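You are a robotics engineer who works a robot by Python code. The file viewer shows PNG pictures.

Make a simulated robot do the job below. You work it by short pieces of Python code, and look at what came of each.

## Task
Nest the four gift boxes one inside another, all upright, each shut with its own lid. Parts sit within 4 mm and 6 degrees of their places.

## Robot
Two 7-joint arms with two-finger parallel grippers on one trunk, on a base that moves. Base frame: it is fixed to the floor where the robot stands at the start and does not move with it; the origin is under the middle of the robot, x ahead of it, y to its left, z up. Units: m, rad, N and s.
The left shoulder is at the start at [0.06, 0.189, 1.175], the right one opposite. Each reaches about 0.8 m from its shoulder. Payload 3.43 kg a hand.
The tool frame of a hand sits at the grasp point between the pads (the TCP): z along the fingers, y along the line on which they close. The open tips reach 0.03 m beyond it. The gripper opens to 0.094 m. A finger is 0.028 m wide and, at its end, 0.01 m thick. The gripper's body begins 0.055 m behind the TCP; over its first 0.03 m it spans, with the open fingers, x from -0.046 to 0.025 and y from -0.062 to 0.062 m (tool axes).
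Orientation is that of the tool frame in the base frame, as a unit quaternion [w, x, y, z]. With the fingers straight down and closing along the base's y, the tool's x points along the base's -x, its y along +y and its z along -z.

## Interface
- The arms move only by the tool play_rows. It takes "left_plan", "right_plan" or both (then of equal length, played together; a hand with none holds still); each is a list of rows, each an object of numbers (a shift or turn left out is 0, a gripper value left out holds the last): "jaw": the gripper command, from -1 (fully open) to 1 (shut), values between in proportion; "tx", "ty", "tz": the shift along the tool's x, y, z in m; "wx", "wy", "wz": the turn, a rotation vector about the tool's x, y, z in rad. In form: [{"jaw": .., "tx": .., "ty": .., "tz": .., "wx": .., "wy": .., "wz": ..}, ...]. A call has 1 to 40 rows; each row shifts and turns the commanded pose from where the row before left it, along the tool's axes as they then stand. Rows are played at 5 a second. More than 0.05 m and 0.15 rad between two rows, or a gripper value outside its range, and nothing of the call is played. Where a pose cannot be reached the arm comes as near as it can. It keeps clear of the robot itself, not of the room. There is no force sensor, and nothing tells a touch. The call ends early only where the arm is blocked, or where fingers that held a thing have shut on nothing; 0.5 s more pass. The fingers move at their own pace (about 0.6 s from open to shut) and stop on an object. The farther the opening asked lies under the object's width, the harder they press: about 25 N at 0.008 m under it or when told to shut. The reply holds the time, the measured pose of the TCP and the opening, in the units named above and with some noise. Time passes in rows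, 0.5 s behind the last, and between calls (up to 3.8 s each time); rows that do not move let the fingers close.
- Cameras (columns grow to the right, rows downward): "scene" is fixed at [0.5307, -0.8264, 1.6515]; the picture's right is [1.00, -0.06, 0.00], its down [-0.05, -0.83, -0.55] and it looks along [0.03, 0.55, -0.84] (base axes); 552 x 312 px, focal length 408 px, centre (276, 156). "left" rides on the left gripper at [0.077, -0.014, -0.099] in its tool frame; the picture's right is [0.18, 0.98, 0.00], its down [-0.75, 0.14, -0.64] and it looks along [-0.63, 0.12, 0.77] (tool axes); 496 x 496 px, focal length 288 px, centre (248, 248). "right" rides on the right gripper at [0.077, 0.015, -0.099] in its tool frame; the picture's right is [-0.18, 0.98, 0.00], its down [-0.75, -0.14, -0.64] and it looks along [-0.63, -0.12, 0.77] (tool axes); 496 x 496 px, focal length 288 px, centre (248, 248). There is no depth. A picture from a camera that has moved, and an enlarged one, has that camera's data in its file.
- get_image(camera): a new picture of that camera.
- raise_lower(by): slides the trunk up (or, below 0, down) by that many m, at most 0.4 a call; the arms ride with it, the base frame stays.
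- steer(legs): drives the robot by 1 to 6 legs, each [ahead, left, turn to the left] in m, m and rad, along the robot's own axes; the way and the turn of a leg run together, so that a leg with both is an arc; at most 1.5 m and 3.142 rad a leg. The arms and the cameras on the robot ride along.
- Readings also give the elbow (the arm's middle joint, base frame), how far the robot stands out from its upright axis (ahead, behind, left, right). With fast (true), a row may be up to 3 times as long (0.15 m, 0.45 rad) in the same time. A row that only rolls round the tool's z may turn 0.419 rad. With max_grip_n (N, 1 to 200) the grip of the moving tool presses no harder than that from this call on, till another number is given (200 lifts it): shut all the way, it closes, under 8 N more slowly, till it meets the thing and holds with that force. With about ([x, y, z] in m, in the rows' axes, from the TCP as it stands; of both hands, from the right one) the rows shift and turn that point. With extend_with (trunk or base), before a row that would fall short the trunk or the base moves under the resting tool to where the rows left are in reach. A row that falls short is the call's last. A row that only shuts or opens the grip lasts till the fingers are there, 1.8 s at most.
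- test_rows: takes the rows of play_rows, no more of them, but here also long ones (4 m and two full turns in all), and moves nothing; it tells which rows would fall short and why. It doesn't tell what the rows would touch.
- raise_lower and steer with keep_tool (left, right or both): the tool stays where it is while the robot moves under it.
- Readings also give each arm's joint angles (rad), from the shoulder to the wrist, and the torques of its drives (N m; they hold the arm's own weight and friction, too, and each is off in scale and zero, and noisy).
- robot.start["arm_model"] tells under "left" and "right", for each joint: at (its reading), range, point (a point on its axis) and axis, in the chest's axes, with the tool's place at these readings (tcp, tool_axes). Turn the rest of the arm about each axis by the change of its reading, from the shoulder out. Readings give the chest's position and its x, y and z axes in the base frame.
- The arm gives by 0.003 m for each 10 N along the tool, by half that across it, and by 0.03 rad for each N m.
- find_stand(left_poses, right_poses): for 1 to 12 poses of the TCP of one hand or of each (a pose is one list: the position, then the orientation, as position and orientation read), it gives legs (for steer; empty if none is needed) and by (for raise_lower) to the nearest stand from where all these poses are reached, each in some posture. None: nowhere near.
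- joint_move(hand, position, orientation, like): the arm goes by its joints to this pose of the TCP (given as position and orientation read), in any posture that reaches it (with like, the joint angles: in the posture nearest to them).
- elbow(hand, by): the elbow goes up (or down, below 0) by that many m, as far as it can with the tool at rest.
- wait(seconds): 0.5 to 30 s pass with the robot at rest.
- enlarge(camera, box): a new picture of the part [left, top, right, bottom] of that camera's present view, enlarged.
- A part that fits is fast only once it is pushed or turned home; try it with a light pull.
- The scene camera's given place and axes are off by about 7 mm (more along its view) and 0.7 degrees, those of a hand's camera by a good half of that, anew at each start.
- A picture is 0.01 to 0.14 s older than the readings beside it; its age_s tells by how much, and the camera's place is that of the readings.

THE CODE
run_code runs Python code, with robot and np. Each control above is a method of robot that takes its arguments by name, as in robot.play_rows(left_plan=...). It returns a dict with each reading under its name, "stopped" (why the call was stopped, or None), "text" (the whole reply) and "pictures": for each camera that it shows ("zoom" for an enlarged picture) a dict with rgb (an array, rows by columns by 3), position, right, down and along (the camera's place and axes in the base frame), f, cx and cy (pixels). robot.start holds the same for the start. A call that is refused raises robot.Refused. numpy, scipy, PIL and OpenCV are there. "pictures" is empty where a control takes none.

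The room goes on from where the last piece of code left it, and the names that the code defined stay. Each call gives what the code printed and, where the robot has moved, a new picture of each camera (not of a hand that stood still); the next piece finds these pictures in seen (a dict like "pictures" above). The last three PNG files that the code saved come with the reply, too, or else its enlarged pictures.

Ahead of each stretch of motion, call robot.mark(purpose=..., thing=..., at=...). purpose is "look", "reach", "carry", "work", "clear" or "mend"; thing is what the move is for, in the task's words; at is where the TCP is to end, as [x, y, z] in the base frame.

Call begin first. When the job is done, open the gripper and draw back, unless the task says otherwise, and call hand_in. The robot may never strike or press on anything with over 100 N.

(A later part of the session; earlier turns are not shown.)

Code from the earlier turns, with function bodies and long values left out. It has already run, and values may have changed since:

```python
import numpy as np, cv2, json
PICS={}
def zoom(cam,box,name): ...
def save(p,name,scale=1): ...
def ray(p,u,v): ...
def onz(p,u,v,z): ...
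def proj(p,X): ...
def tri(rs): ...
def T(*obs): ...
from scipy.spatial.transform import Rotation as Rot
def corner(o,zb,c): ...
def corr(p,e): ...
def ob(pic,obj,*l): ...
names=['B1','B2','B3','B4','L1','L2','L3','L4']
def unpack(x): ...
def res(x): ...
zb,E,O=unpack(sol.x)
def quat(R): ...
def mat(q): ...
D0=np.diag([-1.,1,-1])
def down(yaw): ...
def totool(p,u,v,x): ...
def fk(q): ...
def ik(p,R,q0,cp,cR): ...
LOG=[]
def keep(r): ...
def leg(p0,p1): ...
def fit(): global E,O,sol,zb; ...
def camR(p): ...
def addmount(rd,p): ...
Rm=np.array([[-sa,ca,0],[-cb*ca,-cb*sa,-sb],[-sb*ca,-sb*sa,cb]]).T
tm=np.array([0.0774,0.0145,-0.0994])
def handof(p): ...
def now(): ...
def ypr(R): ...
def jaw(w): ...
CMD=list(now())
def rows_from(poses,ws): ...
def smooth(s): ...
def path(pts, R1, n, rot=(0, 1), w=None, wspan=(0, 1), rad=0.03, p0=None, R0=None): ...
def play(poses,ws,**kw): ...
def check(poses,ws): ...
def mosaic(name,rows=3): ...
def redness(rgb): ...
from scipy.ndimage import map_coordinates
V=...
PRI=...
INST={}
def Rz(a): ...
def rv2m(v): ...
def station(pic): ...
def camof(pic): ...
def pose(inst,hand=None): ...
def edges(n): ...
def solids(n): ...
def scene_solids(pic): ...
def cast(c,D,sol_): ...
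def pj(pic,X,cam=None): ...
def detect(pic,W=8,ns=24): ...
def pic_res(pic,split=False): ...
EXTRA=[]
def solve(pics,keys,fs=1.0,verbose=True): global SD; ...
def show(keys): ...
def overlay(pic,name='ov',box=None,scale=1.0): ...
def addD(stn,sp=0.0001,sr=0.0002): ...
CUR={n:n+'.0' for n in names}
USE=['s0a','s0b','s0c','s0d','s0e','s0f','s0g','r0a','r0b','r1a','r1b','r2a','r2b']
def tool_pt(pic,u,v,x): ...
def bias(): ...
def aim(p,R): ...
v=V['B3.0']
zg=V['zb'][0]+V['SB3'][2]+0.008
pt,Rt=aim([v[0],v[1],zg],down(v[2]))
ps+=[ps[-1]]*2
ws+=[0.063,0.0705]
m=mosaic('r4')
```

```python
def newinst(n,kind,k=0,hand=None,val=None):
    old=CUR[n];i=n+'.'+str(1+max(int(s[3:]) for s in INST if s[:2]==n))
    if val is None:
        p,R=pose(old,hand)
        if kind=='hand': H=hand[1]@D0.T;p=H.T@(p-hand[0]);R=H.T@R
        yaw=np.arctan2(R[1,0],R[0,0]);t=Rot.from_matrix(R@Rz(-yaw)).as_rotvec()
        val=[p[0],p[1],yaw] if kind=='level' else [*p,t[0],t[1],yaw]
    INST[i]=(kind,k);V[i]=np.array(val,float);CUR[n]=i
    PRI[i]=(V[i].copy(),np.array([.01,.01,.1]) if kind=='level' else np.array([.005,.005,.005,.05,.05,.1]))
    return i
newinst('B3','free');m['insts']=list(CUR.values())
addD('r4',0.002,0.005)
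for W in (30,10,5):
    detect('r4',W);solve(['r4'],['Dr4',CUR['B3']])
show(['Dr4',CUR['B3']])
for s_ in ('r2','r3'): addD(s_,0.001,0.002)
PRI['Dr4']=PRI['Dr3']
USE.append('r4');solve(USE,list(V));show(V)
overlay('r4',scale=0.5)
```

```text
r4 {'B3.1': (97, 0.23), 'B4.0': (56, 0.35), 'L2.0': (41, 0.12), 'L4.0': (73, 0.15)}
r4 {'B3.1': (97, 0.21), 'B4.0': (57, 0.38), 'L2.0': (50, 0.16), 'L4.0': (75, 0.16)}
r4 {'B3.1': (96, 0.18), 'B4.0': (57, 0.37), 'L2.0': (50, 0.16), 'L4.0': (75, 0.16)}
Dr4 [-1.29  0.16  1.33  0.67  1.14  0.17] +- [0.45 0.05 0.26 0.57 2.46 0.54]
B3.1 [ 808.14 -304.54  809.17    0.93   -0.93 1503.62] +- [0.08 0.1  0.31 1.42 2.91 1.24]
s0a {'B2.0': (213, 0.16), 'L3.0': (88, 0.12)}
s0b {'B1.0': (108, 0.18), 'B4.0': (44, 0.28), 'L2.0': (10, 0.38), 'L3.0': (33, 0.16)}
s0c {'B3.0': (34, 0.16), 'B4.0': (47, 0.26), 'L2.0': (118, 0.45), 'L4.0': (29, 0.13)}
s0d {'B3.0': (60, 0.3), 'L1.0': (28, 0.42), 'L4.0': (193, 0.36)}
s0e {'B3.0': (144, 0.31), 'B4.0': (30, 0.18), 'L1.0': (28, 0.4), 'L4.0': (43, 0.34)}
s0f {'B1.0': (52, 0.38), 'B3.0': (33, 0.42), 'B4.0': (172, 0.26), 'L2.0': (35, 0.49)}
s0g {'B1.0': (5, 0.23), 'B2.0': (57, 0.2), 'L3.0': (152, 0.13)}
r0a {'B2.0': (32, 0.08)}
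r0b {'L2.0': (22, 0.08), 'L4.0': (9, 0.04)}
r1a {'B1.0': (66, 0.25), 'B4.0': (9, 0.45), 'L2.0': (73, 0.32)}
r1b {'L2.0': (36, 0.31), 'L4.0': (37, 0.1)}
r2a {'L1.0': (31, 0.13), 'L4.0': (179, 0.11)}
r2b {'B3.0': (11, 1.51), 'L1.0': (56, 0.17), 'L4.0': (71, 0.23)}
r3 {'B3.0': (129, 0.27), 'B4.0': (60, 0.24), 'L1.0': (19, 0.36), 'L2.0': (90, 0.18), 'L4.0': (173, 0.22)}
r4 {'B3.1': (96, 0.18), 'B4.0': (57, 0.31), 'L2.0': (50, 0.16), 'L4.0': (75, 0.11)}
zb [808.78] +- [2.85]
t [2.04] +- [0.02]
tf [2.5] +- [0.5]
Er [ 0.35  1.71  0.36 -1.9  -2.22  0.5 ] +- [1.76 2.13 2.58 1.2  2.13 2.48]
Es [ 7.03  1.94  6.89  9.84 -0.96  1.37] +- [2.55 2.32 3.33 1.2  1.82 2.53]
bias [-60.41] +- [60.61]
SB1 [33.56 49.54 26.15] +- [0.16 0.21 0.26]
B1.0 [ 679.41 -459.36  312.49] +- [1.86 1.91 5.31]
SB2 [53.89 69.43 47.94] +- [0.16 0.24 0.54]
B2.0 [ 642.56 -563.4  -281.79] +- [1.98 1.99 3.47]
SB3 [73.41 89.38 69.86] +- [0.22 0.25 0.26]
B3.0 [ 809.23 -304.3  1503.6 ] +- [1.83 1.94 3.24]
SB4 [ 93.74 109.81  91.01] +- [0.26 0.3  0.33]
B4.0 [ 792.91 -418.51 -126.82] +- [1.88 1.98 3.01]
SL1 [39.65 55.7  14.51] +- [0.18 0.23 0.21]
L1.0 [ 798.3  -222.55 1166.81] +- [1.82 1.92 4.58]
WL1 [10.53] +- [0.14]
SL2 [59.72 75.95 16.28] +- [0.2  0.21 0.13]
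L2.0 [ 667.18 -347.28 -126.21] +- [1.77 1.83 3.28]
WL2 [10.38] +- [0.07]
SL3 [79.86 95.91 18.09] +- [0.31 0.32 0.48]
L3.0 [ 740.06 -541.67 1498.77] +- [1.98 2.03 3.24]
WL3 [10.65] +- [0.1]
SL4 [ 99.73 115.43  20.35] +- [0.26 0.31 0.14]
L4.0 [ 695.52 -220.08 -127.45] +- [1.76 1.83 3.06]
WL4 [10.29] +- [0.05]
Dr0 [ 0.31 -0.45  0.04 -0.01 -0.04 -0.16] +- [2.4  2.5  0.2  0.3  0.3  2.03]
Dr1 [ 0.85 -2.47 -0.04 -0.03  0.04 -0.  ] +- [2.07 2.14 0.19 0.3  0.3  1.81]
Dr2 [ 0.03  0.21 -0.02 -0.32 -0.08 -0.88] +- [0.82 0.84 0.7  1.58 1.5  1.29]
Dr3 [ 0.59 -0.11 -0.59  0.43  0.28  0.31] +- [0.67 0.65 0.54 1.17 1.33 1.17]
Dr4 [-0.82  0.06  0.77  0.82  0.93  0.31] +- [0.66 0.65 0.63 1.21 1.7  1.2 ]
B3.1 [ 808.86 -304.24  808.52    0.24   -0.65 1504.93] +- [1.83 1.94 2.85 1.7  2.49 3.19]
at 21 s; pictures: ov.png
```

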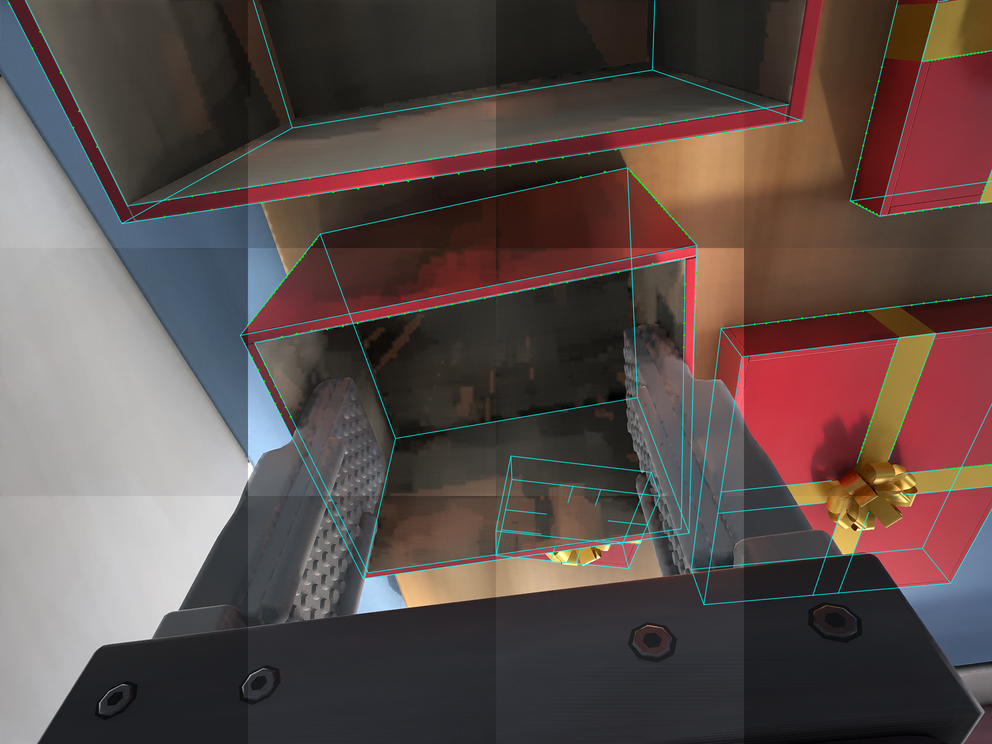

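```python
SP,SR=0.0007,0.0005
for s_ in ('r2','r3','r4'): PRI['D'+s_]=(np.zeros(6),np.r_[np.ones(3)*SP,np.ones(3)*SR])
V['tf'][:]=0.002;PRI['tf']=(np.array([.002]),np.array([.0005]))
solve(USE,list(V),verbose=False)
LAST='r4';NS=4
def hand(): return camof(LAST)[2]
def bias():
    p,R=hand();return p-CMD[0],R@CMD[1].T
def look(free=(),Ws=(30,10,5),ov=True):
    global LAST,NS
    NS+=1;LAST='r%d'%NS;m=mosaic(LAST);addD(LAST,SP,SR)
    m['insts']=list(CUR.values());m['cmd']=list(CMD)
    keys=['D'+LAST]+[CUR[n] for n in free]
    for W in Ws:
        detect(LAST,W);solve([LAST],keys,verbose=(W==Ws[-1]))
    show(keys);p,R=hand();print('hand',p,ypr(R).round(2),'bias mm',((p-CMD[0])*1000).round(2))
    if ov: overlay(LAST,scale=0.5)
newinst('B3','hand',hand=hand());show([CUR['B3']])
b4=V['B4.0']
robot.mark(purpose='carry',thing='second-largest gift box',at=[float(b4[0]),float(b4[1]),0.889])
r=play(*path([CMD[0]+[0,0,0.025]],CMD[1],3))
newinst('B3','hand',hand=hand());look(['B3'])
```

```text
B3.2 [  0.    -0.87 -79.07  -7.42  -4.04   5.2 ] +- [0.]
t 21.8 read [0.8094, -0.303, 0.9129] cam [ 0.8089 -0.3042  0.912 ] [85.95  0.38 -0.29] cmd [ 0.8101 -0.3043  0.9116] [85.85  0.26 -0.  ] w 0.066 tq [0.75, -15.67, -9.58, -4.04, -0.06, 0.01, -0.14] q [1.386, 0.899, 0.25, 1.311, -0.003, 0.686, -1.316]
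r5 {'B3.3': (94, 0.15), 'B4.0': (58, 0.16), 'L2.0': (81, 0.23), 'L4.0': (104, 0.18)}
Dr5 [ 0.27  0.52  0.31  0.6   0.   -0.65] +- [0.08 0.04 0.08 0.32 0.43 0.24]
B3.3 [  0.05  -0.82 -79.1   -7.    -4.65   4.27] +- [0.06 0.07 0.12 1.54 1.22 1.13]
hand [ 0.8092 -0.3036  0.9123] [85.91  0.38 -0.25] bias mm [-0.94  0.7   0.76]
at 22 s; pictures: scene, right, ov.png
```

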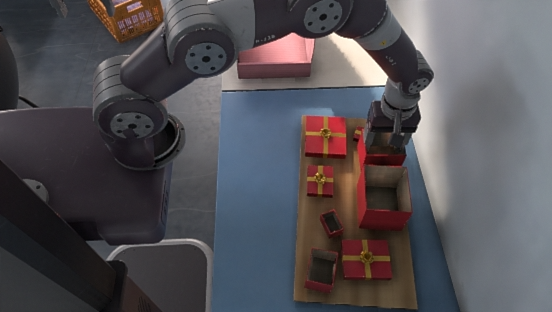

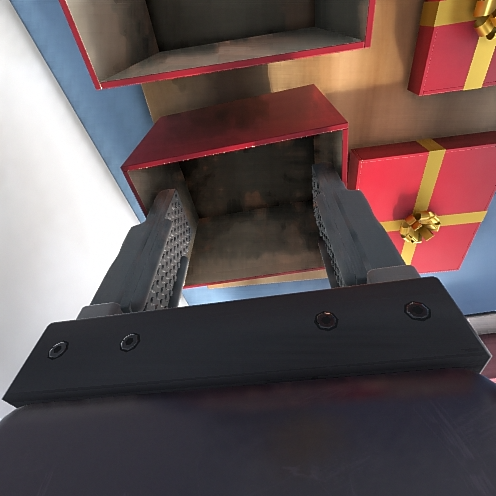

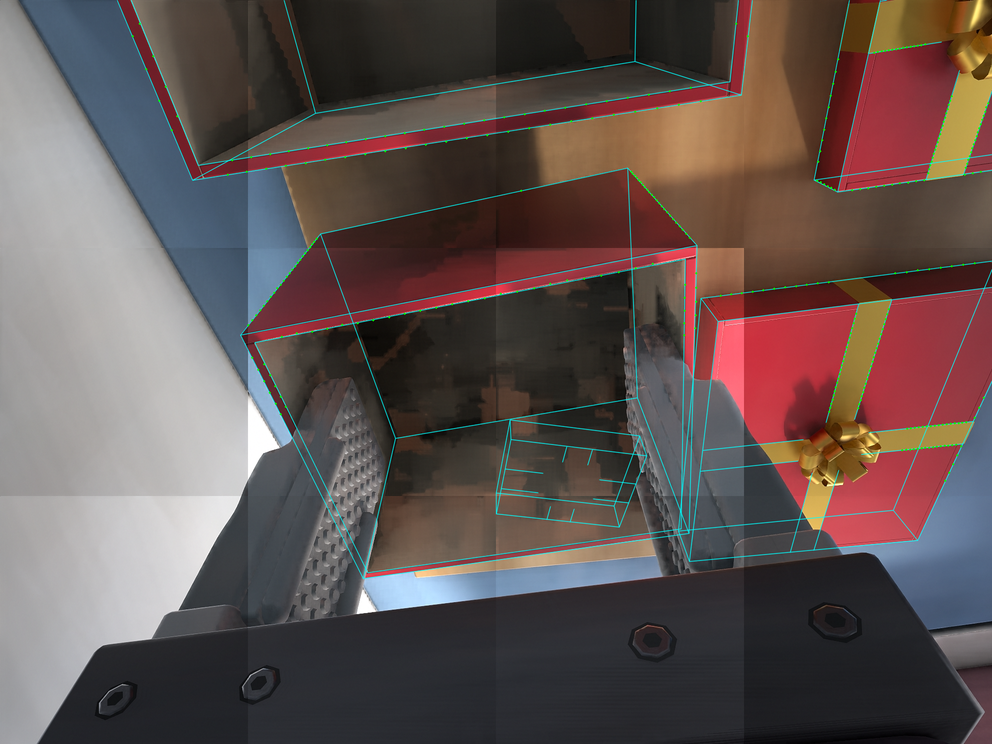

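```python
def win(t,w,lin=0.0):
    u=np.clip((t-w[0])/(w[1]-w[0]),0,1);return lin*u+(1-lin)*smooth(u)
def arc(pT,RT,ztop,n,up,xy,rot,dn,w=None,wat=0):
    p0,R0=CMD;rv=Rot.from_matrix(R0.T@RT).as_rotvec();ps=[];ws=[]
    for k in range(1,n+1):
        p=np.r_[p0[:2]+(np.array(pT[:2])-p0[:2])*win(k,xy),p0[2]+(ztop-p0[2])*win(k,up)+(pT[2]-ztop)*win(k,dn)]
        ps.append((p,R0@Rot.from_rotvec(rv*win(k,rot,0.6)).as_matrix()));ws.append(w if k>=wat else None)
    return ps,ws
def boxpts(l,h,n=9):
    g=np.linspace(0,1,n);pts=[]
    for ax in range(3):
        for a in (0,1):
            for b in (0,1):
                q=np.zeros((n,3));q[:,ax]=g;q[:,(ax+1)%3]=a;q[:,(ax+2)%3]=b;pts.append(q)
    return np.array(l)+np.vstack(pts)*(np.array(h)-l)
def sdist(X,p,R,l,h):
    Y=(X-p)@R;d=np.maximum(l-Y,Y-h);return (np.linalg.norm(np.maximum(d,0),axis=1)+np.minimum(d.max(1),0)).min()
def clearance(ps,ws,held=()):
    obst=[(n,*pose(CUR[n]),np.array(l),np.array(h)) for n in names if n not in held for l,h,k in solids(n)[:5]]
    w=LOG[-1]['right_grip_width'];prev=tuple(CMD);out=[]
    for (p1,R1),w1 in zip(ps,ws):
        if w1 is not None and not held: w=w1
        best=(9,'')
        for f in (.5,1):
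            p=prev[0]+(p1-prev[0])*f;R=prev[1]@Rot.from_rotvec(Rot.from_matrix(prev[1].T@R1).as_rotvec()*f).as_matrix()
            mov=[('body',p,R,np.array([-.046,-.062,-.085]),np.array([.025,.062,-.055])),('cam',p,R,np.array([.03,-.04,-.15]),np.array([.11,.06,-.075]))]
            for s in (-1,1):
                for th_,z0,z1,xx in [(.01,.003,.03,.014),(.015,-.04,.003,.014),(.02,-.055,-.04,.017)]:
                    ys=sorted([s*w/2,s*(w/2+th_)]);mov.append(('finger',p,R,np.array([-xx,ys[0],z0]),np.array([xx,ys[1],z1])))
            for n in held:
                a,b,h=V['S'+n];mov.append((n,*pose(CUR[n],(p,R)),np.array([-a/2,-b/2,0]),np.array([a/2,b/2,h])))
            for m_ in mov:
                X=boxpts(m_[3],m_[4])@m_[2].T+m_[1]
                for o_ in obst:
                    if np.linalg.norm(o_[1][:2]-p[:2])>.2: continue
                    d=min(sdist(X,*o_[1:]),sdist(boxpts(o_[3],o_[4])@o_[2].T+o_[1],*m_[1:]))
                    best=min(best,(d,m_[0]+'-'+o_[0]))
        out.append('%s:%.0f'%(best[1],best[0]*1000));prev=(p1,R1)
    print(' '.join(out))
def hand_for(n,p,yaw):
    po,Ro=pose(CUR[n],(np.zeros(3),np.eye(3)));R=Rz(yaw)@Ro.T
    return np.array(p)-R@po,R
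USE.append('r5')
b4=V['B4.0']
pT,RT=hand_for('B3',[b4[0],b4[1],V['zb'][0]+0.002+0.012],b4[2]);pT=pT-np.array([-.001,0,.0005])
print(pT,ypr(RT))
pl=arc(pT,RT,1.0,25,(0,6),(4,17),(4,18),(16,25))
check(*pl);clearance(*pl,held=['B3'])
```

```text
[ 0.7945 -0.4186  0.9011] [-7.5436  0.2113  0.4328]
max step 0.02128702586553298 0.13923797617201986
every row is in reach
B3-L1:21 B3-B4:21 B3-B4:21 B3-B4:21 B3-B4:23 B3-B4:24 B3-B4:21 B3-B4:21 B3-B4:21 B3-B4:21 B3-B4:21 B3-B4:21 B3-B4:21 B3-B4:21 B3-B4:21 B3-B4:21 B3-B4:18 B3-B4:11 B3-B4:7 B3-B4:7 B3-B4:7 B3-B4:7 B3-B4:7 finger-B4:5 finger-B4:4
at 22 s; pictures: scene
```

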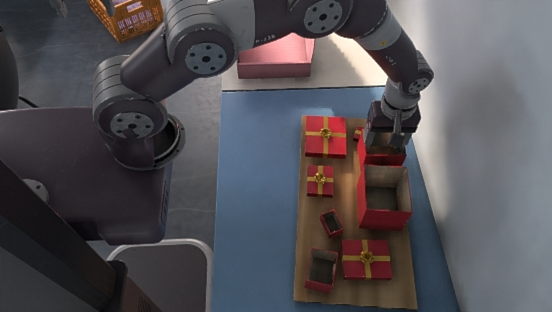

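```python
pl=arc(pT+[0,0,0.004],RT,1.0,25,(0,6),(4,16),(4,18),(17,25))
r=play(*pl)
look(['B3'])
```

```text
t 27.1 read [0.7945, -0.4194, 0.9068] cam [ 0.7935 -0.4212  0.905 ] [-7.84  0.18  0.56] cmd [ 0.7945 -0.4186  0.9051] [-7.54  0.21  0.43] w 0.066 tq [0.4, -16.03, -9.0, -3.15, -0.02, -0.05, -0.08] q [1.637, 0.824, 0.325, 1.393, 0.017, 0.604, 0.051]
r6 {'B1.0': (46, 3.1), 'B3.3': (49, 0.57), 'B4.0': (100, 0.74), 'L3.0': (148, 0.57)}
Dr6 [-0.21  1.2   2.5  -0.21  0.13  0.6 ] +- [0.07 0.08 0.08 0.45 0.41 0.27]
B3.3 [ -0.35  -1.11 -78.76 -11.35  -2.58   3.12] +- [ 1.02  1.37  0.54 21.63 14.34  7.94]
hand [ 0.7933 -0.4199  0.9075] [-7.8   0.19  0.54] bias mm [-1.18 -1.3   2.44]
at 27 s; pictures: scene, right, ov.png
```

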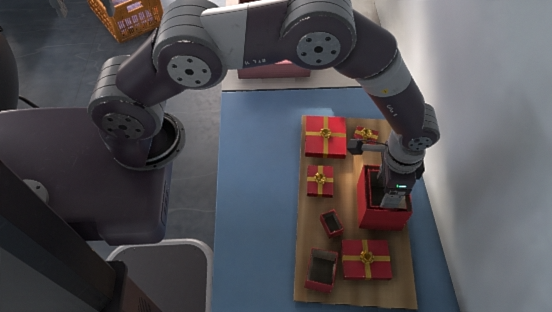

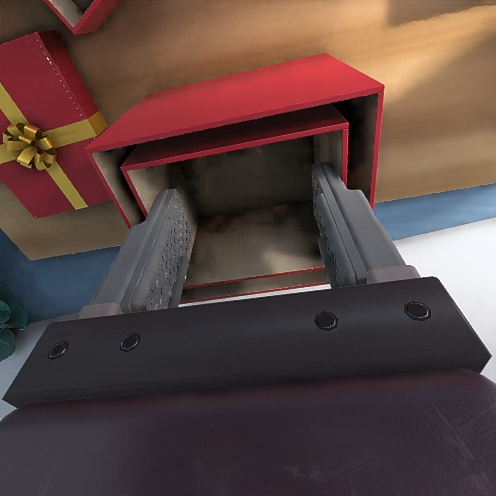

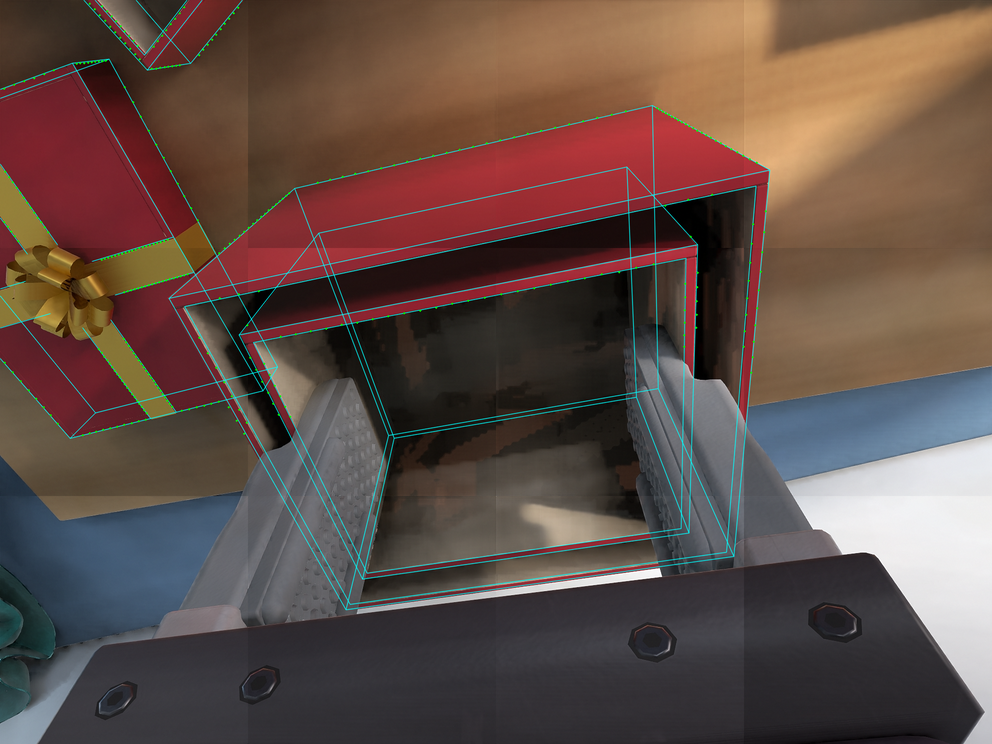

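```python
USE.append('r6')
def gsolve(redetect=True):
    keys=[k for k in V if (k not in INST or any(k in PICS[p]['det'] for p in USE))]
    solve(USE,keys,verbose=False)
    if redetect:
        for pic in USE[-3:]: detect(pic,5)
        solve(USE,keys,verbose=False)
    for pic in USE[-4:]: print(pic,{k:(len(v),round(float(np.median(np.abs(v))),2)) for k,v in pic_res(pic,True).items()})
def biases():
    for pic in USE:
        if 'cmd' in PICS[pic]:
            p,R=camof(pic)[2];c=PICS[pic]['cmd'];print(pic,p,((p-c[0])*1000).round(2),(Rot.from_matrix(R@c[1].T).as_rotvec()*1000).round(1))
def rel(n,m_):
    p,R=pose(CUR[n],hand());q,Q=pose(CUR[m_],hand())
    d=Q.T@(p-q);a=np.degrees(Rot.from_matrix(Q.T@R).as_rotvec());print(n,'in',m_,(d*1000).round(2),a.round(2));return d
gsolve();show([k for k in V]);biases();rel('B3','B4')
```

```text
r3 {'B3.0': (129, 0.33), 'B4.0': (60, 0.34), 'L1.0': (19, 0.34), 'L2.0': (90, 0.12), 'L4.0': (173, 0.21)}
r4 {'B3.1': (99, 0.16), 'B4.0': (57, 0.39), 'L2.0': (50, 0.2), 'L4.0': (75, 0.14)}
r5 {'B3.3': (96, 0.38), 'B4.0': (58, 0.17), 'L2.0': (82, 0.18), 'L4.0': (104, 0.17)}
r6 {'B1.0': (47, 0.25), 'B3.3': (50, 0.69), 'B4.0': (102, 0.34), 'L3.0': (149, 0.29)}
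zb [807.72] +- [2.44]
t [2.03] +- [0.02]
tf [2.] +- [0.5]
Er [ 0.57  1.33 -0.56 -2.1  -3.31  0.75] +- [0.53 1.57 1.89 0.6  1.43 1.68]
Es [ 6.31  1.77  3.71  8.63 -0.91  1.91] +- [1.35 1.64 2.44 0.93 1.38 1.83]
bias [-30.08] +- [55.45]
SB1 [33.79 49.55 26.05] +- [0.13 0.17 0.16]
B1.0 [ 679.11 -460.35  313.25] +- [0.56 0.55 4.07]
SB2 [54.08 69.63 48.43] +- [0.13 0.21 0.52]
B2.0 [ 642.01 -564.95 -282.11] +- [0.69 0.64 2.76]
SB3 [73.52 89.56 70.69] +- [0.16 0.18 0.22]
B3.0 [ 809.28 -305.35 1503.03] +- [0.57 0.59 2.46]
SB4 [ 93.89 110.15  92.02] +- [0.19 0.21 0.21]
B4.0 [ 792.8  -419.81 -127.81] +- [0.56 0.58 2.15]
SL1 [39.8  55.94 14.54] +- [0.16 0.2  0.21]
L1.0 [ 798.48 -223.01 1167.23] +- [0.64 0.63 3.96]
WL1 [10.56] +- [0.13]
SL2 [59.77 76.2  16.52] +- [0.15 0.16 0.11]
L2.0 [ 666.74 -348.18 -127.68] +- [0.52 0.53 2.46]
WL2 [10.38] +- [0.05]
SL3 [80.03 96.1  18.39] +- [0.19 0.18 0.16]
L3.0 [ 739.9  -543.22 1497.1 ] +- [0.65 0.62 2.32]
WL3 [10.47] +- [0.06]
SL4 [100.02 115.82  20.52] +- [0.18 0.22 0.12]
L4.0 [ 695.28 -220.53 -128.17] +- [0.6  0.58 2.2 ]
WL4 [10.31] +- [0.04]
Dr0 [-0.78 -0.86  0.03 -0.01 -0.02 -0.37] +- [1.04 1.41 0.2  0.3  0.3  1.47]
Dr1 [-0.04 -2.74 -0.11 -0.02  0.11 -0.29] +- [0.92 1.21 0.19 0.3  0.29 1.22]
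Dr2 [-0.59  0.38 -0.26  0.08  0.16 -0.08] +- [0.56 0.59 0.47 0.49 0.48 0.45]
Dr3 [ 0.78 -0.37 -0.94 -0.07  0.09  0.15] +- [0.38 0.38 0.3  0.38 0.44 0.32]
Dr4 [-0.63 -0.19  0.37 -0.1   0.1   0.1 ] +- [0.38 0.38 0.34 0.4  0.49 0.35]
B3.1 [ 809.   -305.36  807.47   -1.1    -1.9  1503.77] +- [0.58 0.6  2.44 1.28 1.66 2.37]
B3.2 [  0.    -0.87 -79.07  -7.42  -4.04   5.2 ] +- [0.]
B3.3 [ -0.43  -0.54 -79.26  -6.99  -6.09   4.28] +- [0.56 0.57 2.41 1.52 1.26 2.3 ]
Dr5 [ 0.38  0.22 -0.02  0.46 -0.08 -0.64] +- [0.38 0.38 0.32 0.39 0.46 0.33]
Dr6 [ 0.02  0.07  1.91 -0.29  0.16  0.45] +- [0.67 0.67 0.33 0.47 0.45 0.39]
r5 [ 0.8093 -0.304   0.912 ] [-0.82  0.39  0.43] [-4.5  2.   1.1]
r6 [ 0.7935 -0.4211  0.9069] [-0.95 -2.45  1.85] [ 1.8 -0.3 -4.7]
B3 in B4 [ 0.06 -0.99 19.95] [ 0.11 -0.09 -0.24]
at 27 s; pictures: none, as the robot has not moved
```

```python
def target_for(n,p,yaw):
    return aim(*hand_for(n,p,yaw))
b4=V['B4.0']
pT,RT=target_for('B3',[b4[0],b4[1],V['zb'][0]+0.002-0.0004],b4[2]);print(pT-CMD[0],ypr(RT))
r=play(*path([pT],RT,4))
newinst('B3','hand',hand=hand());look(['B3'],ov=False);rel('B3','B4')
```

```text
[ 0.0002  0.0011 -0.0183] [-7.3014  0.3131  0.3361]
t 28.2 read [0.7938, -0.4176, 0.89] cam [ 0.7938 -0.4189  0.8903] [-7.29  0.14  0.53] cmd [ 0.7947 -0.4175  0.8867] [-7.3   0.31  0.34] w 0.066 tq [-0.02, -12.69, -7.67, -2.47, -0.06, 0.08, -0.08] q [1.632, 0.869, 0.33, 1.363, 0.016, 0.583, 0.049]
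r7 {'B1.0': (45, 0.38), 'B3.4': (45, 0.47), 'B4.0': (104, 0.37), 'L3.0': (117, 0.29)}
Dr7 [ 0.94 -0.22 -0.19 -0.55 -0.25 -0.16] +- [0.06 0.06 0.05 0.34 0.34 0.22]
B3.4 [ -1.21  -1.34 -79.48 -19.2    2.99   0.43] +- [ 1.4   1.37  0.58 21.33 18.97  7.99]
hand [ 0.7947 -0.4192  0.8901] [-7.3   0.13  0.5 ] bias mm [ 0.08 -1.68  3.41]
B3 in B4 [0.36 0.2  2.93] [-0.63  0.36  0.05]
at 28 s; pictures: scene, right, 119_zoom.png, 120_zoom.png, 121_zoom.png
```

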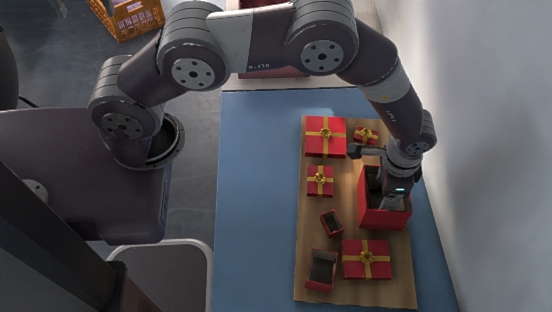

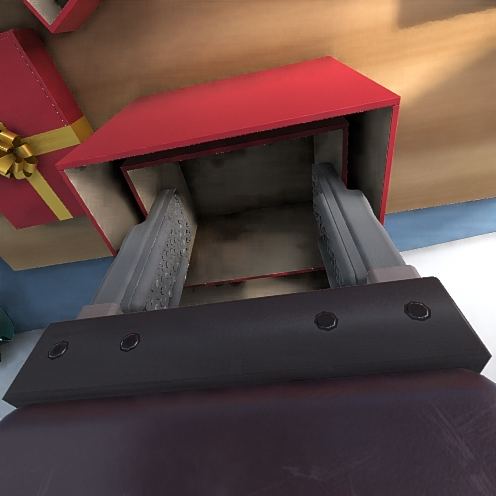

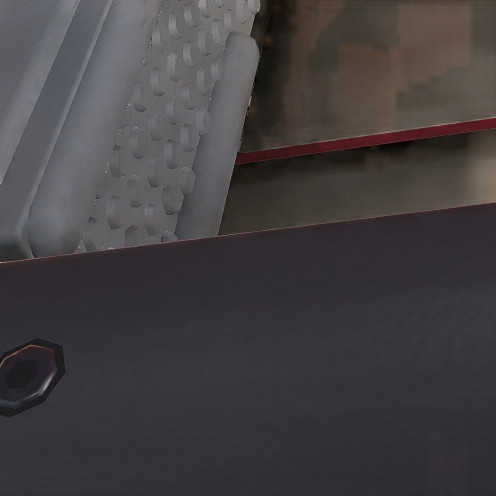

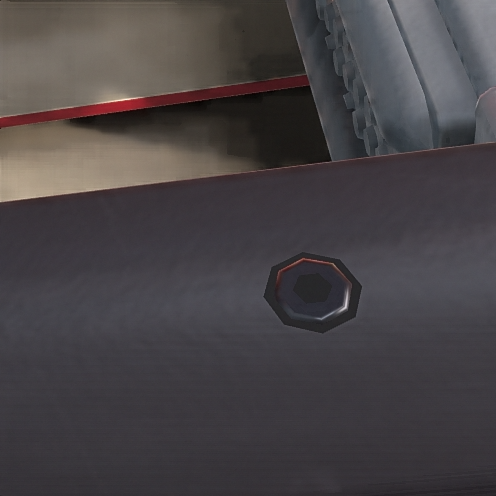

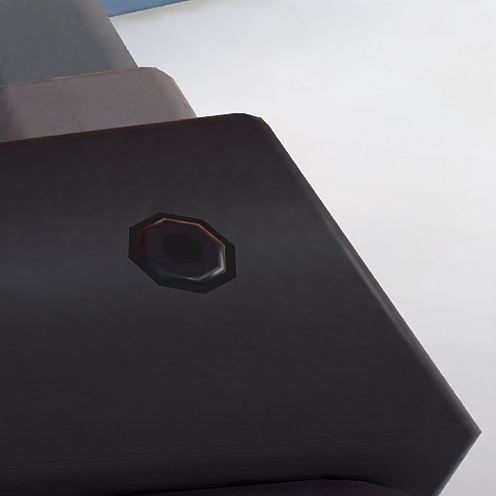

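```python
PICS['r7']['insts']=[i if i!='B3.4' else 'B3.3' for i in PICS['r7']['insts']];detect('r7',6);USE.append('r7');CUR['B3']='B3.3'
gsolve();rel('B3','B4');biases()
V['tf'][:]=0.003;PRI['tf']=(np.array([.003]),np.array([.0007]))
newinst('B3','level',1,hand=hand())
b2=V['B2.0'];zg=V['zb'][0]+V['SB2'][2]+0.009
pT=np.array([b2[0]+.0005,b2[1]+.001,zg]);RT=down(b2[2])
ps,ws=arc(pT,RT,0.965,17,(1,6),(4,13),(5,13),(11,17))
ws=[0.055,0.05,0.045,0.04]+[0.033]*13
check(ps,ws);clearance(ps,ws)
```

```text
r4 {'B3.1': (99, 0.16), 'B4.0': (57, 0.48), 'L2.0': (50, 0.2), 'L4.0': (75, 0.14)}
r5 {'B3.3': (96, 0.52), 'B4.0': (58, 0.28), 'L2.0': (81, 0.19), 'L4.0': (104, 0.17)}
r6 {'B1.0': (47, 0.3), 'B3.3': (50, 0.41), 'B4.0': (102, 0.22), 'L3.0': (149, 0.28)}
r7 {'B1.0': (45, 0.32), 'B3.3': (46, 0.76), 'B4.0': (104, 0.32), 'L3.0': (117, 0.19)}
B3 in B4 [1.16 1.   3.19] [ 0.08 -0.19  0.28]
r5 [ 0.8093 -0.304   0.9121] [-0.82  0.38  0.49] [-4.5  2.   1.1]
r6 [ 0.793  -0.4209  0.907 ] [-1.41 -2.31  1.9 ] [ 2.1 -0.2 -4.6]
r7 [ 0.7943 -0.419   0.8902] [-0.38 -1.55  3.47] [ 3.  -3.1  0.1]
max step 0.035032373661321246 0.02296879032556852
every row is in reach
finger-B3:2 finger-B3:6 finger-B3:9 finger-B3:18 finger-B4:31 finger-B4:35 finger-B4:35 finger-B4:35 finger-B4:35 finger-B4:49 finger-B4:74 finger-B2:71 finger-B2:53 finger-B2:29 finger-B2:7 finger-B2:5 finger-B2:5
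at 28 s; pictures: scene
```

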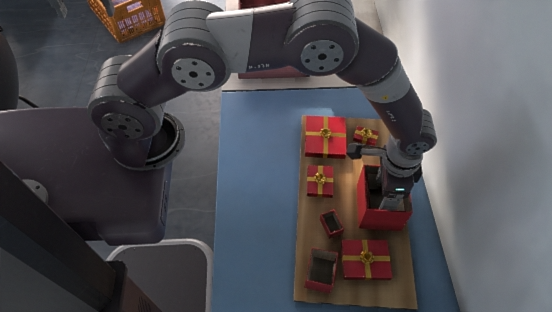

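```python
def mark(purpose,thing,at): robot.mark(purpose=purpose,thing=thing,at=[float(x) for x in at])
up=np.r_[CMD[0][:2],0.955]
mark('clear','second-largest gift box',up)
ps,ws=path([up],CMD[1],5,w=0.05)
r=play([tuple(CMD)]+ps,[0.054]+ws)
newinst('B3','level',1);look(['B3'],ov=False);USE.append(LAST);rel('B3','B4')
mark('reach','second-smallest gift box',pT)
ps,ws=arc(pT,RT,0.96,14,(0,3),(0,9),(0,9),(7,14),w=0.033)
clearance(ps,ws)
r=play(ps,ws)
look();USE.append(LAST)
```

```text
t 30.1 read [0.7931, -0.4193, 0.9537] cam [ 0.7937 -0.42    0.956 ] [-7.27  0.16  0.38] cmd [ 0.7947 -0.4175  0.955 ] [-7.3   0.31  0.34] w 0.0517 tq [0.03, -15.06, -9.81, -3.49, 0.0, 0.05, -0.03] q [1.634, 0.723, 0.295, 1.431, 0.012, 0.695, 0.051]
r8 {'B1.0': (39, 0.5), 'B2.0': (18, 0.2), 'B3.6': (103, 0.98), 'B4.0': (147, 0.42), 'L1.0': (25, 0.29), 'L3.0': (198, 0.24)}
Dr8 [-0.03  0.08 -1.24 -0.23  0.23 -0.61] +- [0.09 0.07 0.05 0.28 0.37 0.18]
B3.6 [ 793.67 -418.74 -122.12] +- [0.05 0.06 1.77]
hand [ 0.7936 -0.42    0.9548] [-7.3   0.17  0.37] bias mm [-1.06 -2.5  -0.21]
B3 in B4 [0.95 0.89 3.  ] [0.   0.   0.33]
finger-B4:35 finger-B4:30 finger-B4:29 finger-B4:30 finger-B4:30 finger-B4:46 finger-B4:72 finger-B2:69 finger-B2:55 finger-B2:37 finger-B2:17 finger-B2:5 finger-B2:5 finger-B2:5
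t 33.4 read [0.6417, -0.5635, 0.8659] cam [ 0.6414 -0.5645  0.8653] [-16.13  -0.12  -0.04] cmd [ 0.6424 -0.5636  0.8652] [-16.15   0.    -0.  ] w 0.0327 tq [0.28, -13.01, -7.42, -1.58, -0.04, -0.03, -0.1] q [2.086, 0.686, 0.48, 1.766, 0.007, 0.206, -0.244]
r9 {'B1.0': (120, 0.5), 'B2.0': (109, 0.59), 'B4.0': (9, 1.98), 'L3.0': (23, 1.56)}
Dr9 [-0.29 -0.55 -0.32 -0.24  0.5   0.63] +- [0.07 0.09 0.07 0.45 0.44 0.33]
hand [ 0.6411 -0.565   0.8649] [-16.1   -0.09  -0.05] bias mm [-1.28 -1.39 -0.25]
at 33 s; pictures: scene, right, ov.png
```

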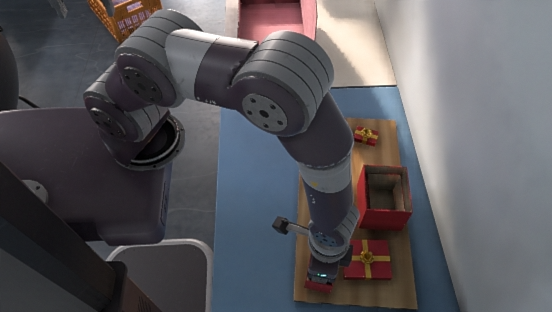

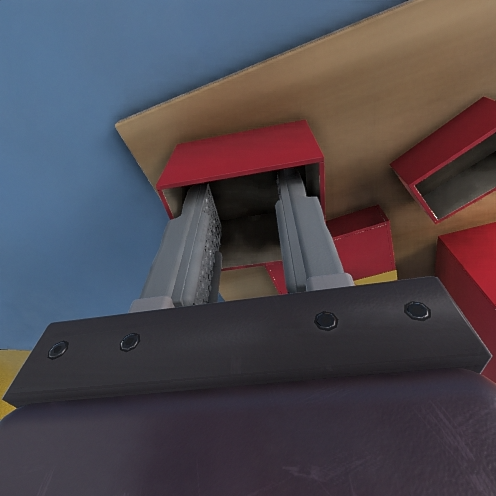

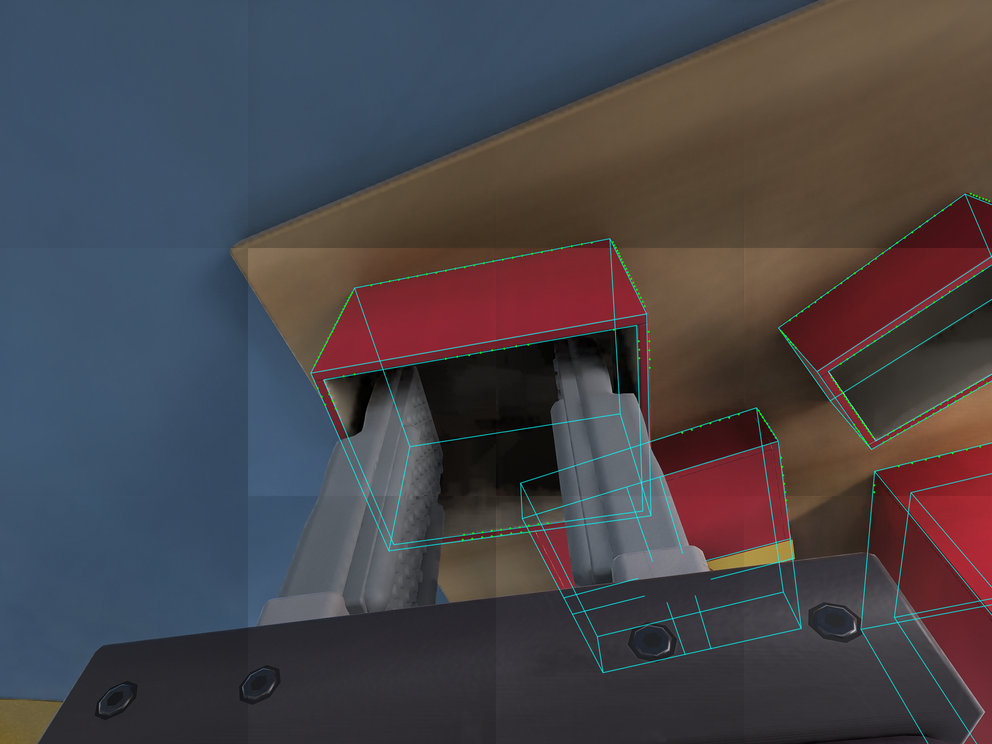

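```python
gsolve();show(['zb','tf','Er']+['S'+n for n in names]);rel('B3','B4')
r=play([tuple(CMD)],[0.0505])
assert 0.044<r['right_grip_width']<0.048
newinst('B2','hand',hand=hand());look(['B2'],ov=False);USE.append(LAST)
b4=V['B4.0'];b3=V[CUR['B3']];ctr=(b4+b3)/2
BN=np.array([-.0011,-.0022,.001])
pT,RT=hand_for('B2',[ctr[0],ctr[1],V['zb'][0]+0.006+0.018],ctr[2]);pT=pT-BN
print(pT,ypr(RT))
pl=arc(pT,RT,0.98,21,(0,7),(3,14),(3,14),(13,21))
check(*pl);clearance(*pl,held=['B2'])
```

```text
r6 {'B1.0': (47, 0.15), 'B3.3': (50, 0.38), 'B4.0': (102, 0.21), 'L3.0': (149, 0.29)}
r7 {'B1.0': (45, 0.34), 'B3.3': (46, 0.65), 'B4.0': (104, 0.26), 'L3.0': (117, 0.22)}
r8 {'B1.0': (40, 0.33), 'B2.0': (19, 0.17), 'B3.6': (103, 0.48), 'B4.0': (148, 0.29), 'L1.0': (25, 0.12), 'L3.0': (198, 0.19)}
r9 {'B1.0': (119, 0.23), 'B2.0': (109, 0.15), 'B4.0': (9, 0.9), 'L3.0': (24, 0.47)}
zb [807.93] +- [2.42]
tf [3.82] +- [0.19]
Er [ 0.89  1.41 -0.23 -2.25 -3.92  0.48] +- [0.36 1.55 1.86 0.38 1.26 1.49]
SB1 [33.83 49.84 25.86] +- [0.08 0.1  0.07]
SB2 [53.98 69.87 47.91] +- [0.1  0.13 0.15]
SB3 [73.49 89.43 70.84] +- [0.14 0.16 0.2 ]
SB4 [ 93.77 109.93  92.13] +- [0.16 0.18 0.17]
SL1 [39.74 55.84 14.54] +- [0.15 0.16 0.18]
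SL2 [59.77 76.16 16.49] +- [0.14 0.14 0.1 ]
SL3 [79.83 95.98 18.49] +- [0.15 0.15 0.1 ]
SL4 [ 99.96 115.79  20.47] +- [0.16 0.2  0.11]
B3 in B4 [0.72 0.85 3.82] [0.  0.  0.3]
t 38.5 read [0.6416, -0.5635, 0.8659] cam [ 0.6413 -0.5646  0.8653] [-16.13  -0.06  -0.04] cmd [ 0.6424 -0.5636  0.8652] [-16.15   0.    -0.  ] w 0.046 tq [0.32, -12.84, -7.68, -1.71, -0.05, 0.01, -0.09] q [2.086, 0.686, 0.48, 1.766, 0.005, 0.208, -0.243]
r10 {'B1.0': (120, 0.17), 'B2.1': (117, 0.2), 'B4.0': (9, 0.6), 'L3.0': (19, 0.26)}
Dr10 [-0.17 -0.18 -0.32 -0.03  0.08 -0.05] +- [0.11 0.1  0.13 0.48 0.47 0.47]
B2.1 [  0.64   0.19 -56.9    5.35   4.31  -3.14] +- [0.05 0.07 0.07 2.03 1.17 1.63]
hand [ 0.6412 -0.5648  0.865 ] [-16.13  -0.06  -0.04] bias mm [-1.24 -1.13 -0.19]
[ 0.7933 -0.4166  0.8878] [-6.9994 -0.2079 -0.3344]
max step 0.02865249130186008 0.017424204147213657
every row is in reach
B2-L3:13 B2-L3:13 B2-L3:20 B2-L3:41 B2-L3:61 B2-B4:56 B2-B4:37 B2-B4:23 B2-B4:23 B2-B4:23 B2-B4:23 B2-B4:23 B2-B4:26 B2-B4:24 B2-B4:17 B2-B3:13 B2-B3:6 B2-B3:6 B2-B3:6 B2-B3:6 finger-B3:3
at 39 s; pictures: scene, right, 165_zoom.png, 166_zoom.png, 167_zoom.png
```

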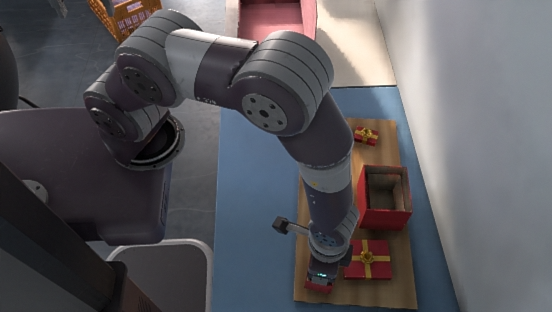

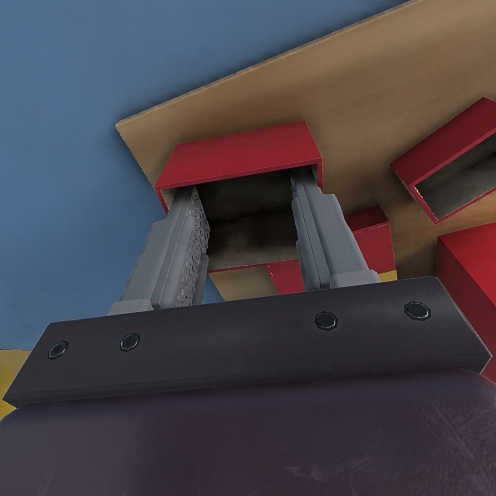

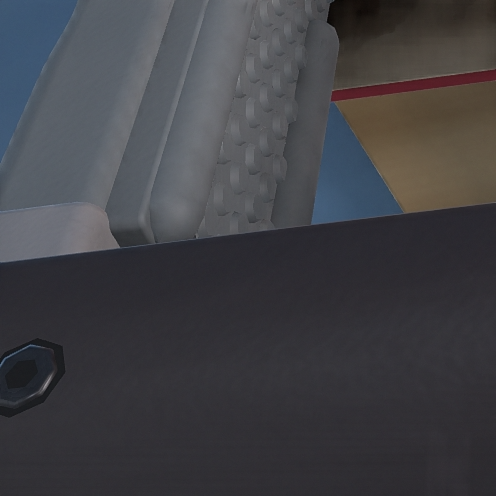

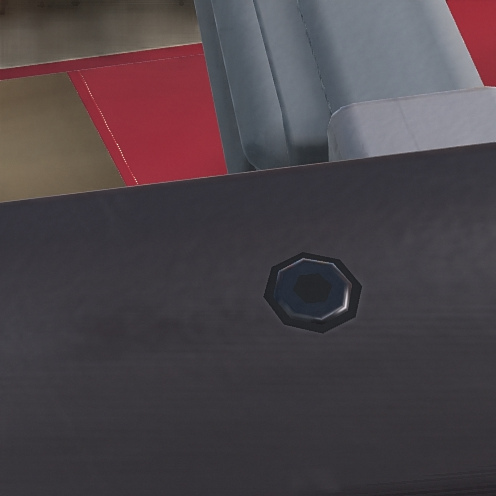

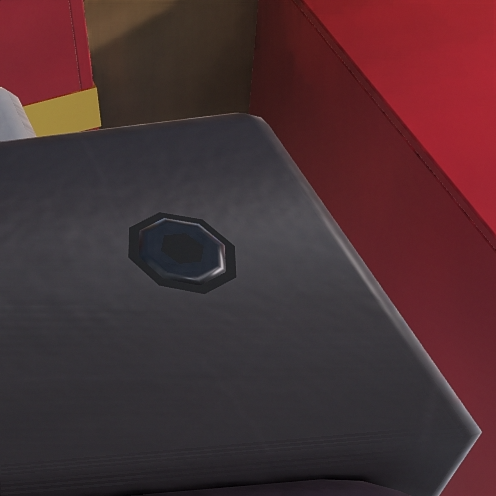

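```python
pT=pT+[0,-0.0005,0.002]
mark('carry','second-smallest gift box',[ctr[0],ctr[1],0.873])
r=play(*arc(pT,RT,0.98,21,(0,7),(3,14),(3,14),(13,21)))
newinst('B2','hand',hand=hand());PRI[CUR['B2']]=(V[CUR['B2']].copy(),np.array([.0005,.0005,.0005,.003,.003,.003]))
look(['B2'],Ws=(15,8,5));rel('B2','B4');rel('B2','B3')
```

```text
t 43.0 read [0.7917, -0.4171, 0.8904] cam [ 0.7919 -0.417   0.8895] [-6.85 -0.13 -0.32] cmd [ 0.7933 -0.4171  0.8898] [-7.   -0.21 -0.33] w 0.046 tq [0.12, -14.99, -9.11, -3.21, -0.05, -0.06, -0.03] q [1.625, 0.871, 0.3, 1.407, -0.007, 0.559, 0.068]
r11 {'B1.0': (48, 0.44), 'B2.2': (57, 0.41), 'B3.6': (28, 2.38), 'B4.0': (118, 0.22), 'L3.0': (120, 0.25)}
Dr11 [ 0.63 -1.22  1.77  0.73  0.03 -0.78] +- [0.06 0.05 0.04 0.32 0.34 0.22]
B2.2 [  0.58   0.08 -56.72   5.27   4.84  -3.22] +- [0.15 0.13 0.13 2.55 1.84 2.32]
hand [ 0.7925 -0.4182  0.8912] [-6.89 -0.13 -0.27] bias mm [-0.74 -1.08  1.43]
B2 in B4 [ 0.49  1.03 26.61] [0.04 0.12 0.25]
B2 in B3 [-0.23  0.19 22.79] [ 0.04  0.12 -0.05]
at 43 s; pictures: scene, right, ov.png
```

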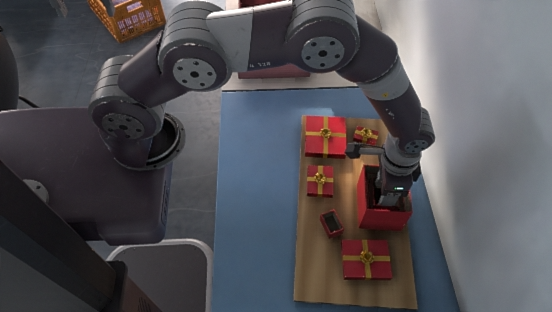

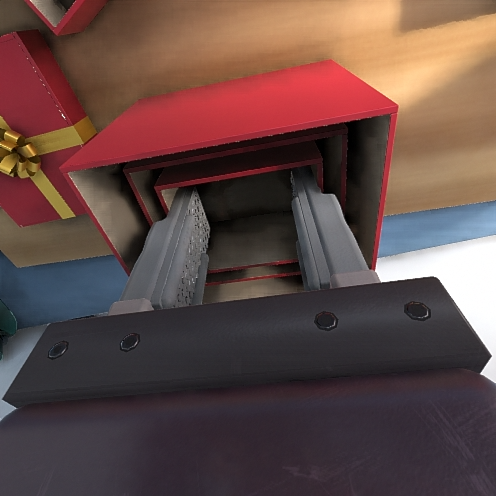

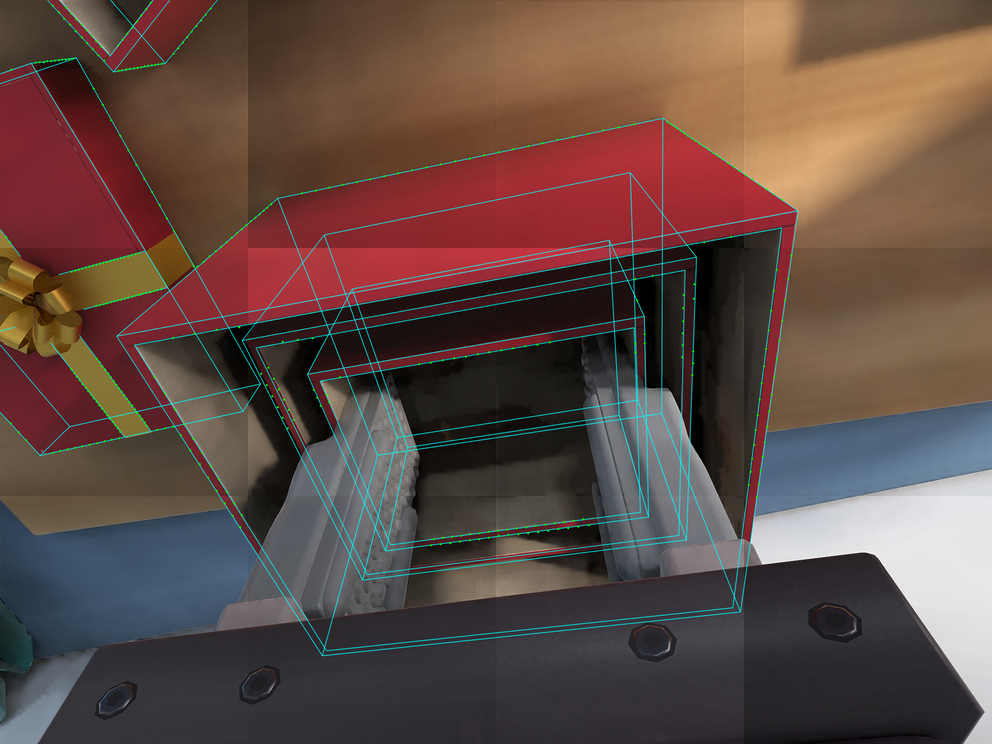

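```python
USE.append(LAST);gsolve();show(['zb','tf','Er','SB3','SB4']);rel('B3','B4');rel('B2','B4')
b4=V['B4.0'];b3=V[CUR['B3']];ctr=(b4+b3)/2
pT,RT=target_for('B2',[ctr[0],ctr[1],V['zb'][0]+0.0066],ctr[2]);print(pT-CMD[0],ypr(RT))
r=play(*path([pT],RT,4))
look([],Ws=(15,8,5),ov=False);rel('B2','B4')
newinst('B2','level',2,hand=hand())
up=np.r_[CMD[0][:2],0.955]
mark('clear','second-smallest gift box',up)
ps,ws=path([up],CMD[1],6,w=0.03)
r=play([tuple(CMD)]+ps,[0.034]+ws)
look(['B2'],Ws=(20,10,5));USE.append(LAST);rel('B2','B4')
```

```text
r8 {'B1.0': (40, 0.36), 'B2.0': (19, 0.2), 'B3.6': (103, 0.47), 'B4.0': (148, 0.33), 'L1.0': (25, 0.1), 'L3.0': (198, 0.19)}
r9 {'B1.0': (119, 0.22), 'B2.0': (109, 0.18), 'B4.0': (9, 0.93), 'L3.0': (24, 0.46)}
r10 {'B1.0': (120, 0.17), 'B2.1': (118, 0.2), 'B4.0': (9, 0.64), 'L3.0': (20, 0.2)}
r11 {'B1.0': (47, 0.35), 'B2.2': (58, 0.44), 'B3.6': (29, 0.58), 'B4.0': (118, 0.2), 'L3.0': (120, 0.23)}
zb [807.59] +- [0.57]
tf [3.33] +- [0.16]
Er [ 0.9   1.43  0.02 -2.06 -3.66  0.21] +- [0.28 0.41 0.46 0.34 1.06 1.23]
SB3 [73.63 89.48 70.67] +- [0.12 0.15 0.19]
SB4 [ 93.78 109.92  92.13] +- [0.14 0.16 0.15]
B3 in B4 [0.99 0.87 3.33] [0.   0.   0.34]
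B2 in B4 [ 0.49  1.02 26.63] [0.03 0.11 0.26]
[-0.0002 -0.0005 -0.02  ] [-7.0895 -0.3105 -0.3793]
t 44.1 read [0.7927, -0.4186, 0.8708] cam [ 0.7917 -0.4187  0.8708] [-6.98 -0.09 -0.33] cmd [ 0.7931 -0.4176  0.8698] [-7.09 -0.31 -0.38] w 0.046 tq [-0.02, -15.02, -9.26, -3.26, -0.08, -0.01, -0.08] q [1.627, 0.916, 0.311, 1.382, -0.007, 0.529, 0.066]
r12 {'B1.0': (52, 0.49), 'B2.2': (41, 0.56), 'B3.6': (34, 1.14), 'B4.0': (106, 0.32), 'L3.0': (94, 0.5)}
Dr12 [-0.72  0.1   0.16  0.78 -0.43  1.22] +- [0.05 0.05 0.03 0.32 0.33 0.21]
hand [ 0.7911 -0.4184  0.8709] [-6.91 -0.12 -0.29] bias mm [-2.05 -0.78  1.15]
B2 in B4 [-0.83  0.39  6.45] [0.02 0.12 0.23]
t 46.2 read [0.7925, -0.4183, 0.9555] cam [ 0.7925 -0.4189  0.9555] [-6.95 -0.26 -0.34] cmd [ 0.7931 -0.4176  0.955 ] [-7.09 -0.31 -0.38] w 0.0319 tq [0.18, -14.16, -9.24, -3.8, -0.04, 0.06, -0.07] q [1.627, 0.726, 0.269, 1.47, -0.009, 0.67, 0.066]
r13 {'B1.0': (41, 0.35), 'B2.3': (115, 0.55), 'B3.6': (79, 0.35), 'B4.0': (155, 0.32), 'L1.0': (23, 0.25), 'L3.0': (202, 0.17)}
Dr13 [-0.72  0.09  0.39 -0.81 -0.47  0.18] +- [0.08 0.06 0.05 0.27 0.36 0.19]
B2.3 [ 792.13 -418.7  -123.56] +- [0.05 0.04 2.18]
hand [ 0.7919 -0.4189  0.9559] [-6.94 -0.29 -0.38] bias mm [-1.26 -1.28  0.93]
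B2 in B4 [-0.63  0.41  6.65] [0.   0.   0.22]
at 46 s; pictures: scene, right, ov.png
```

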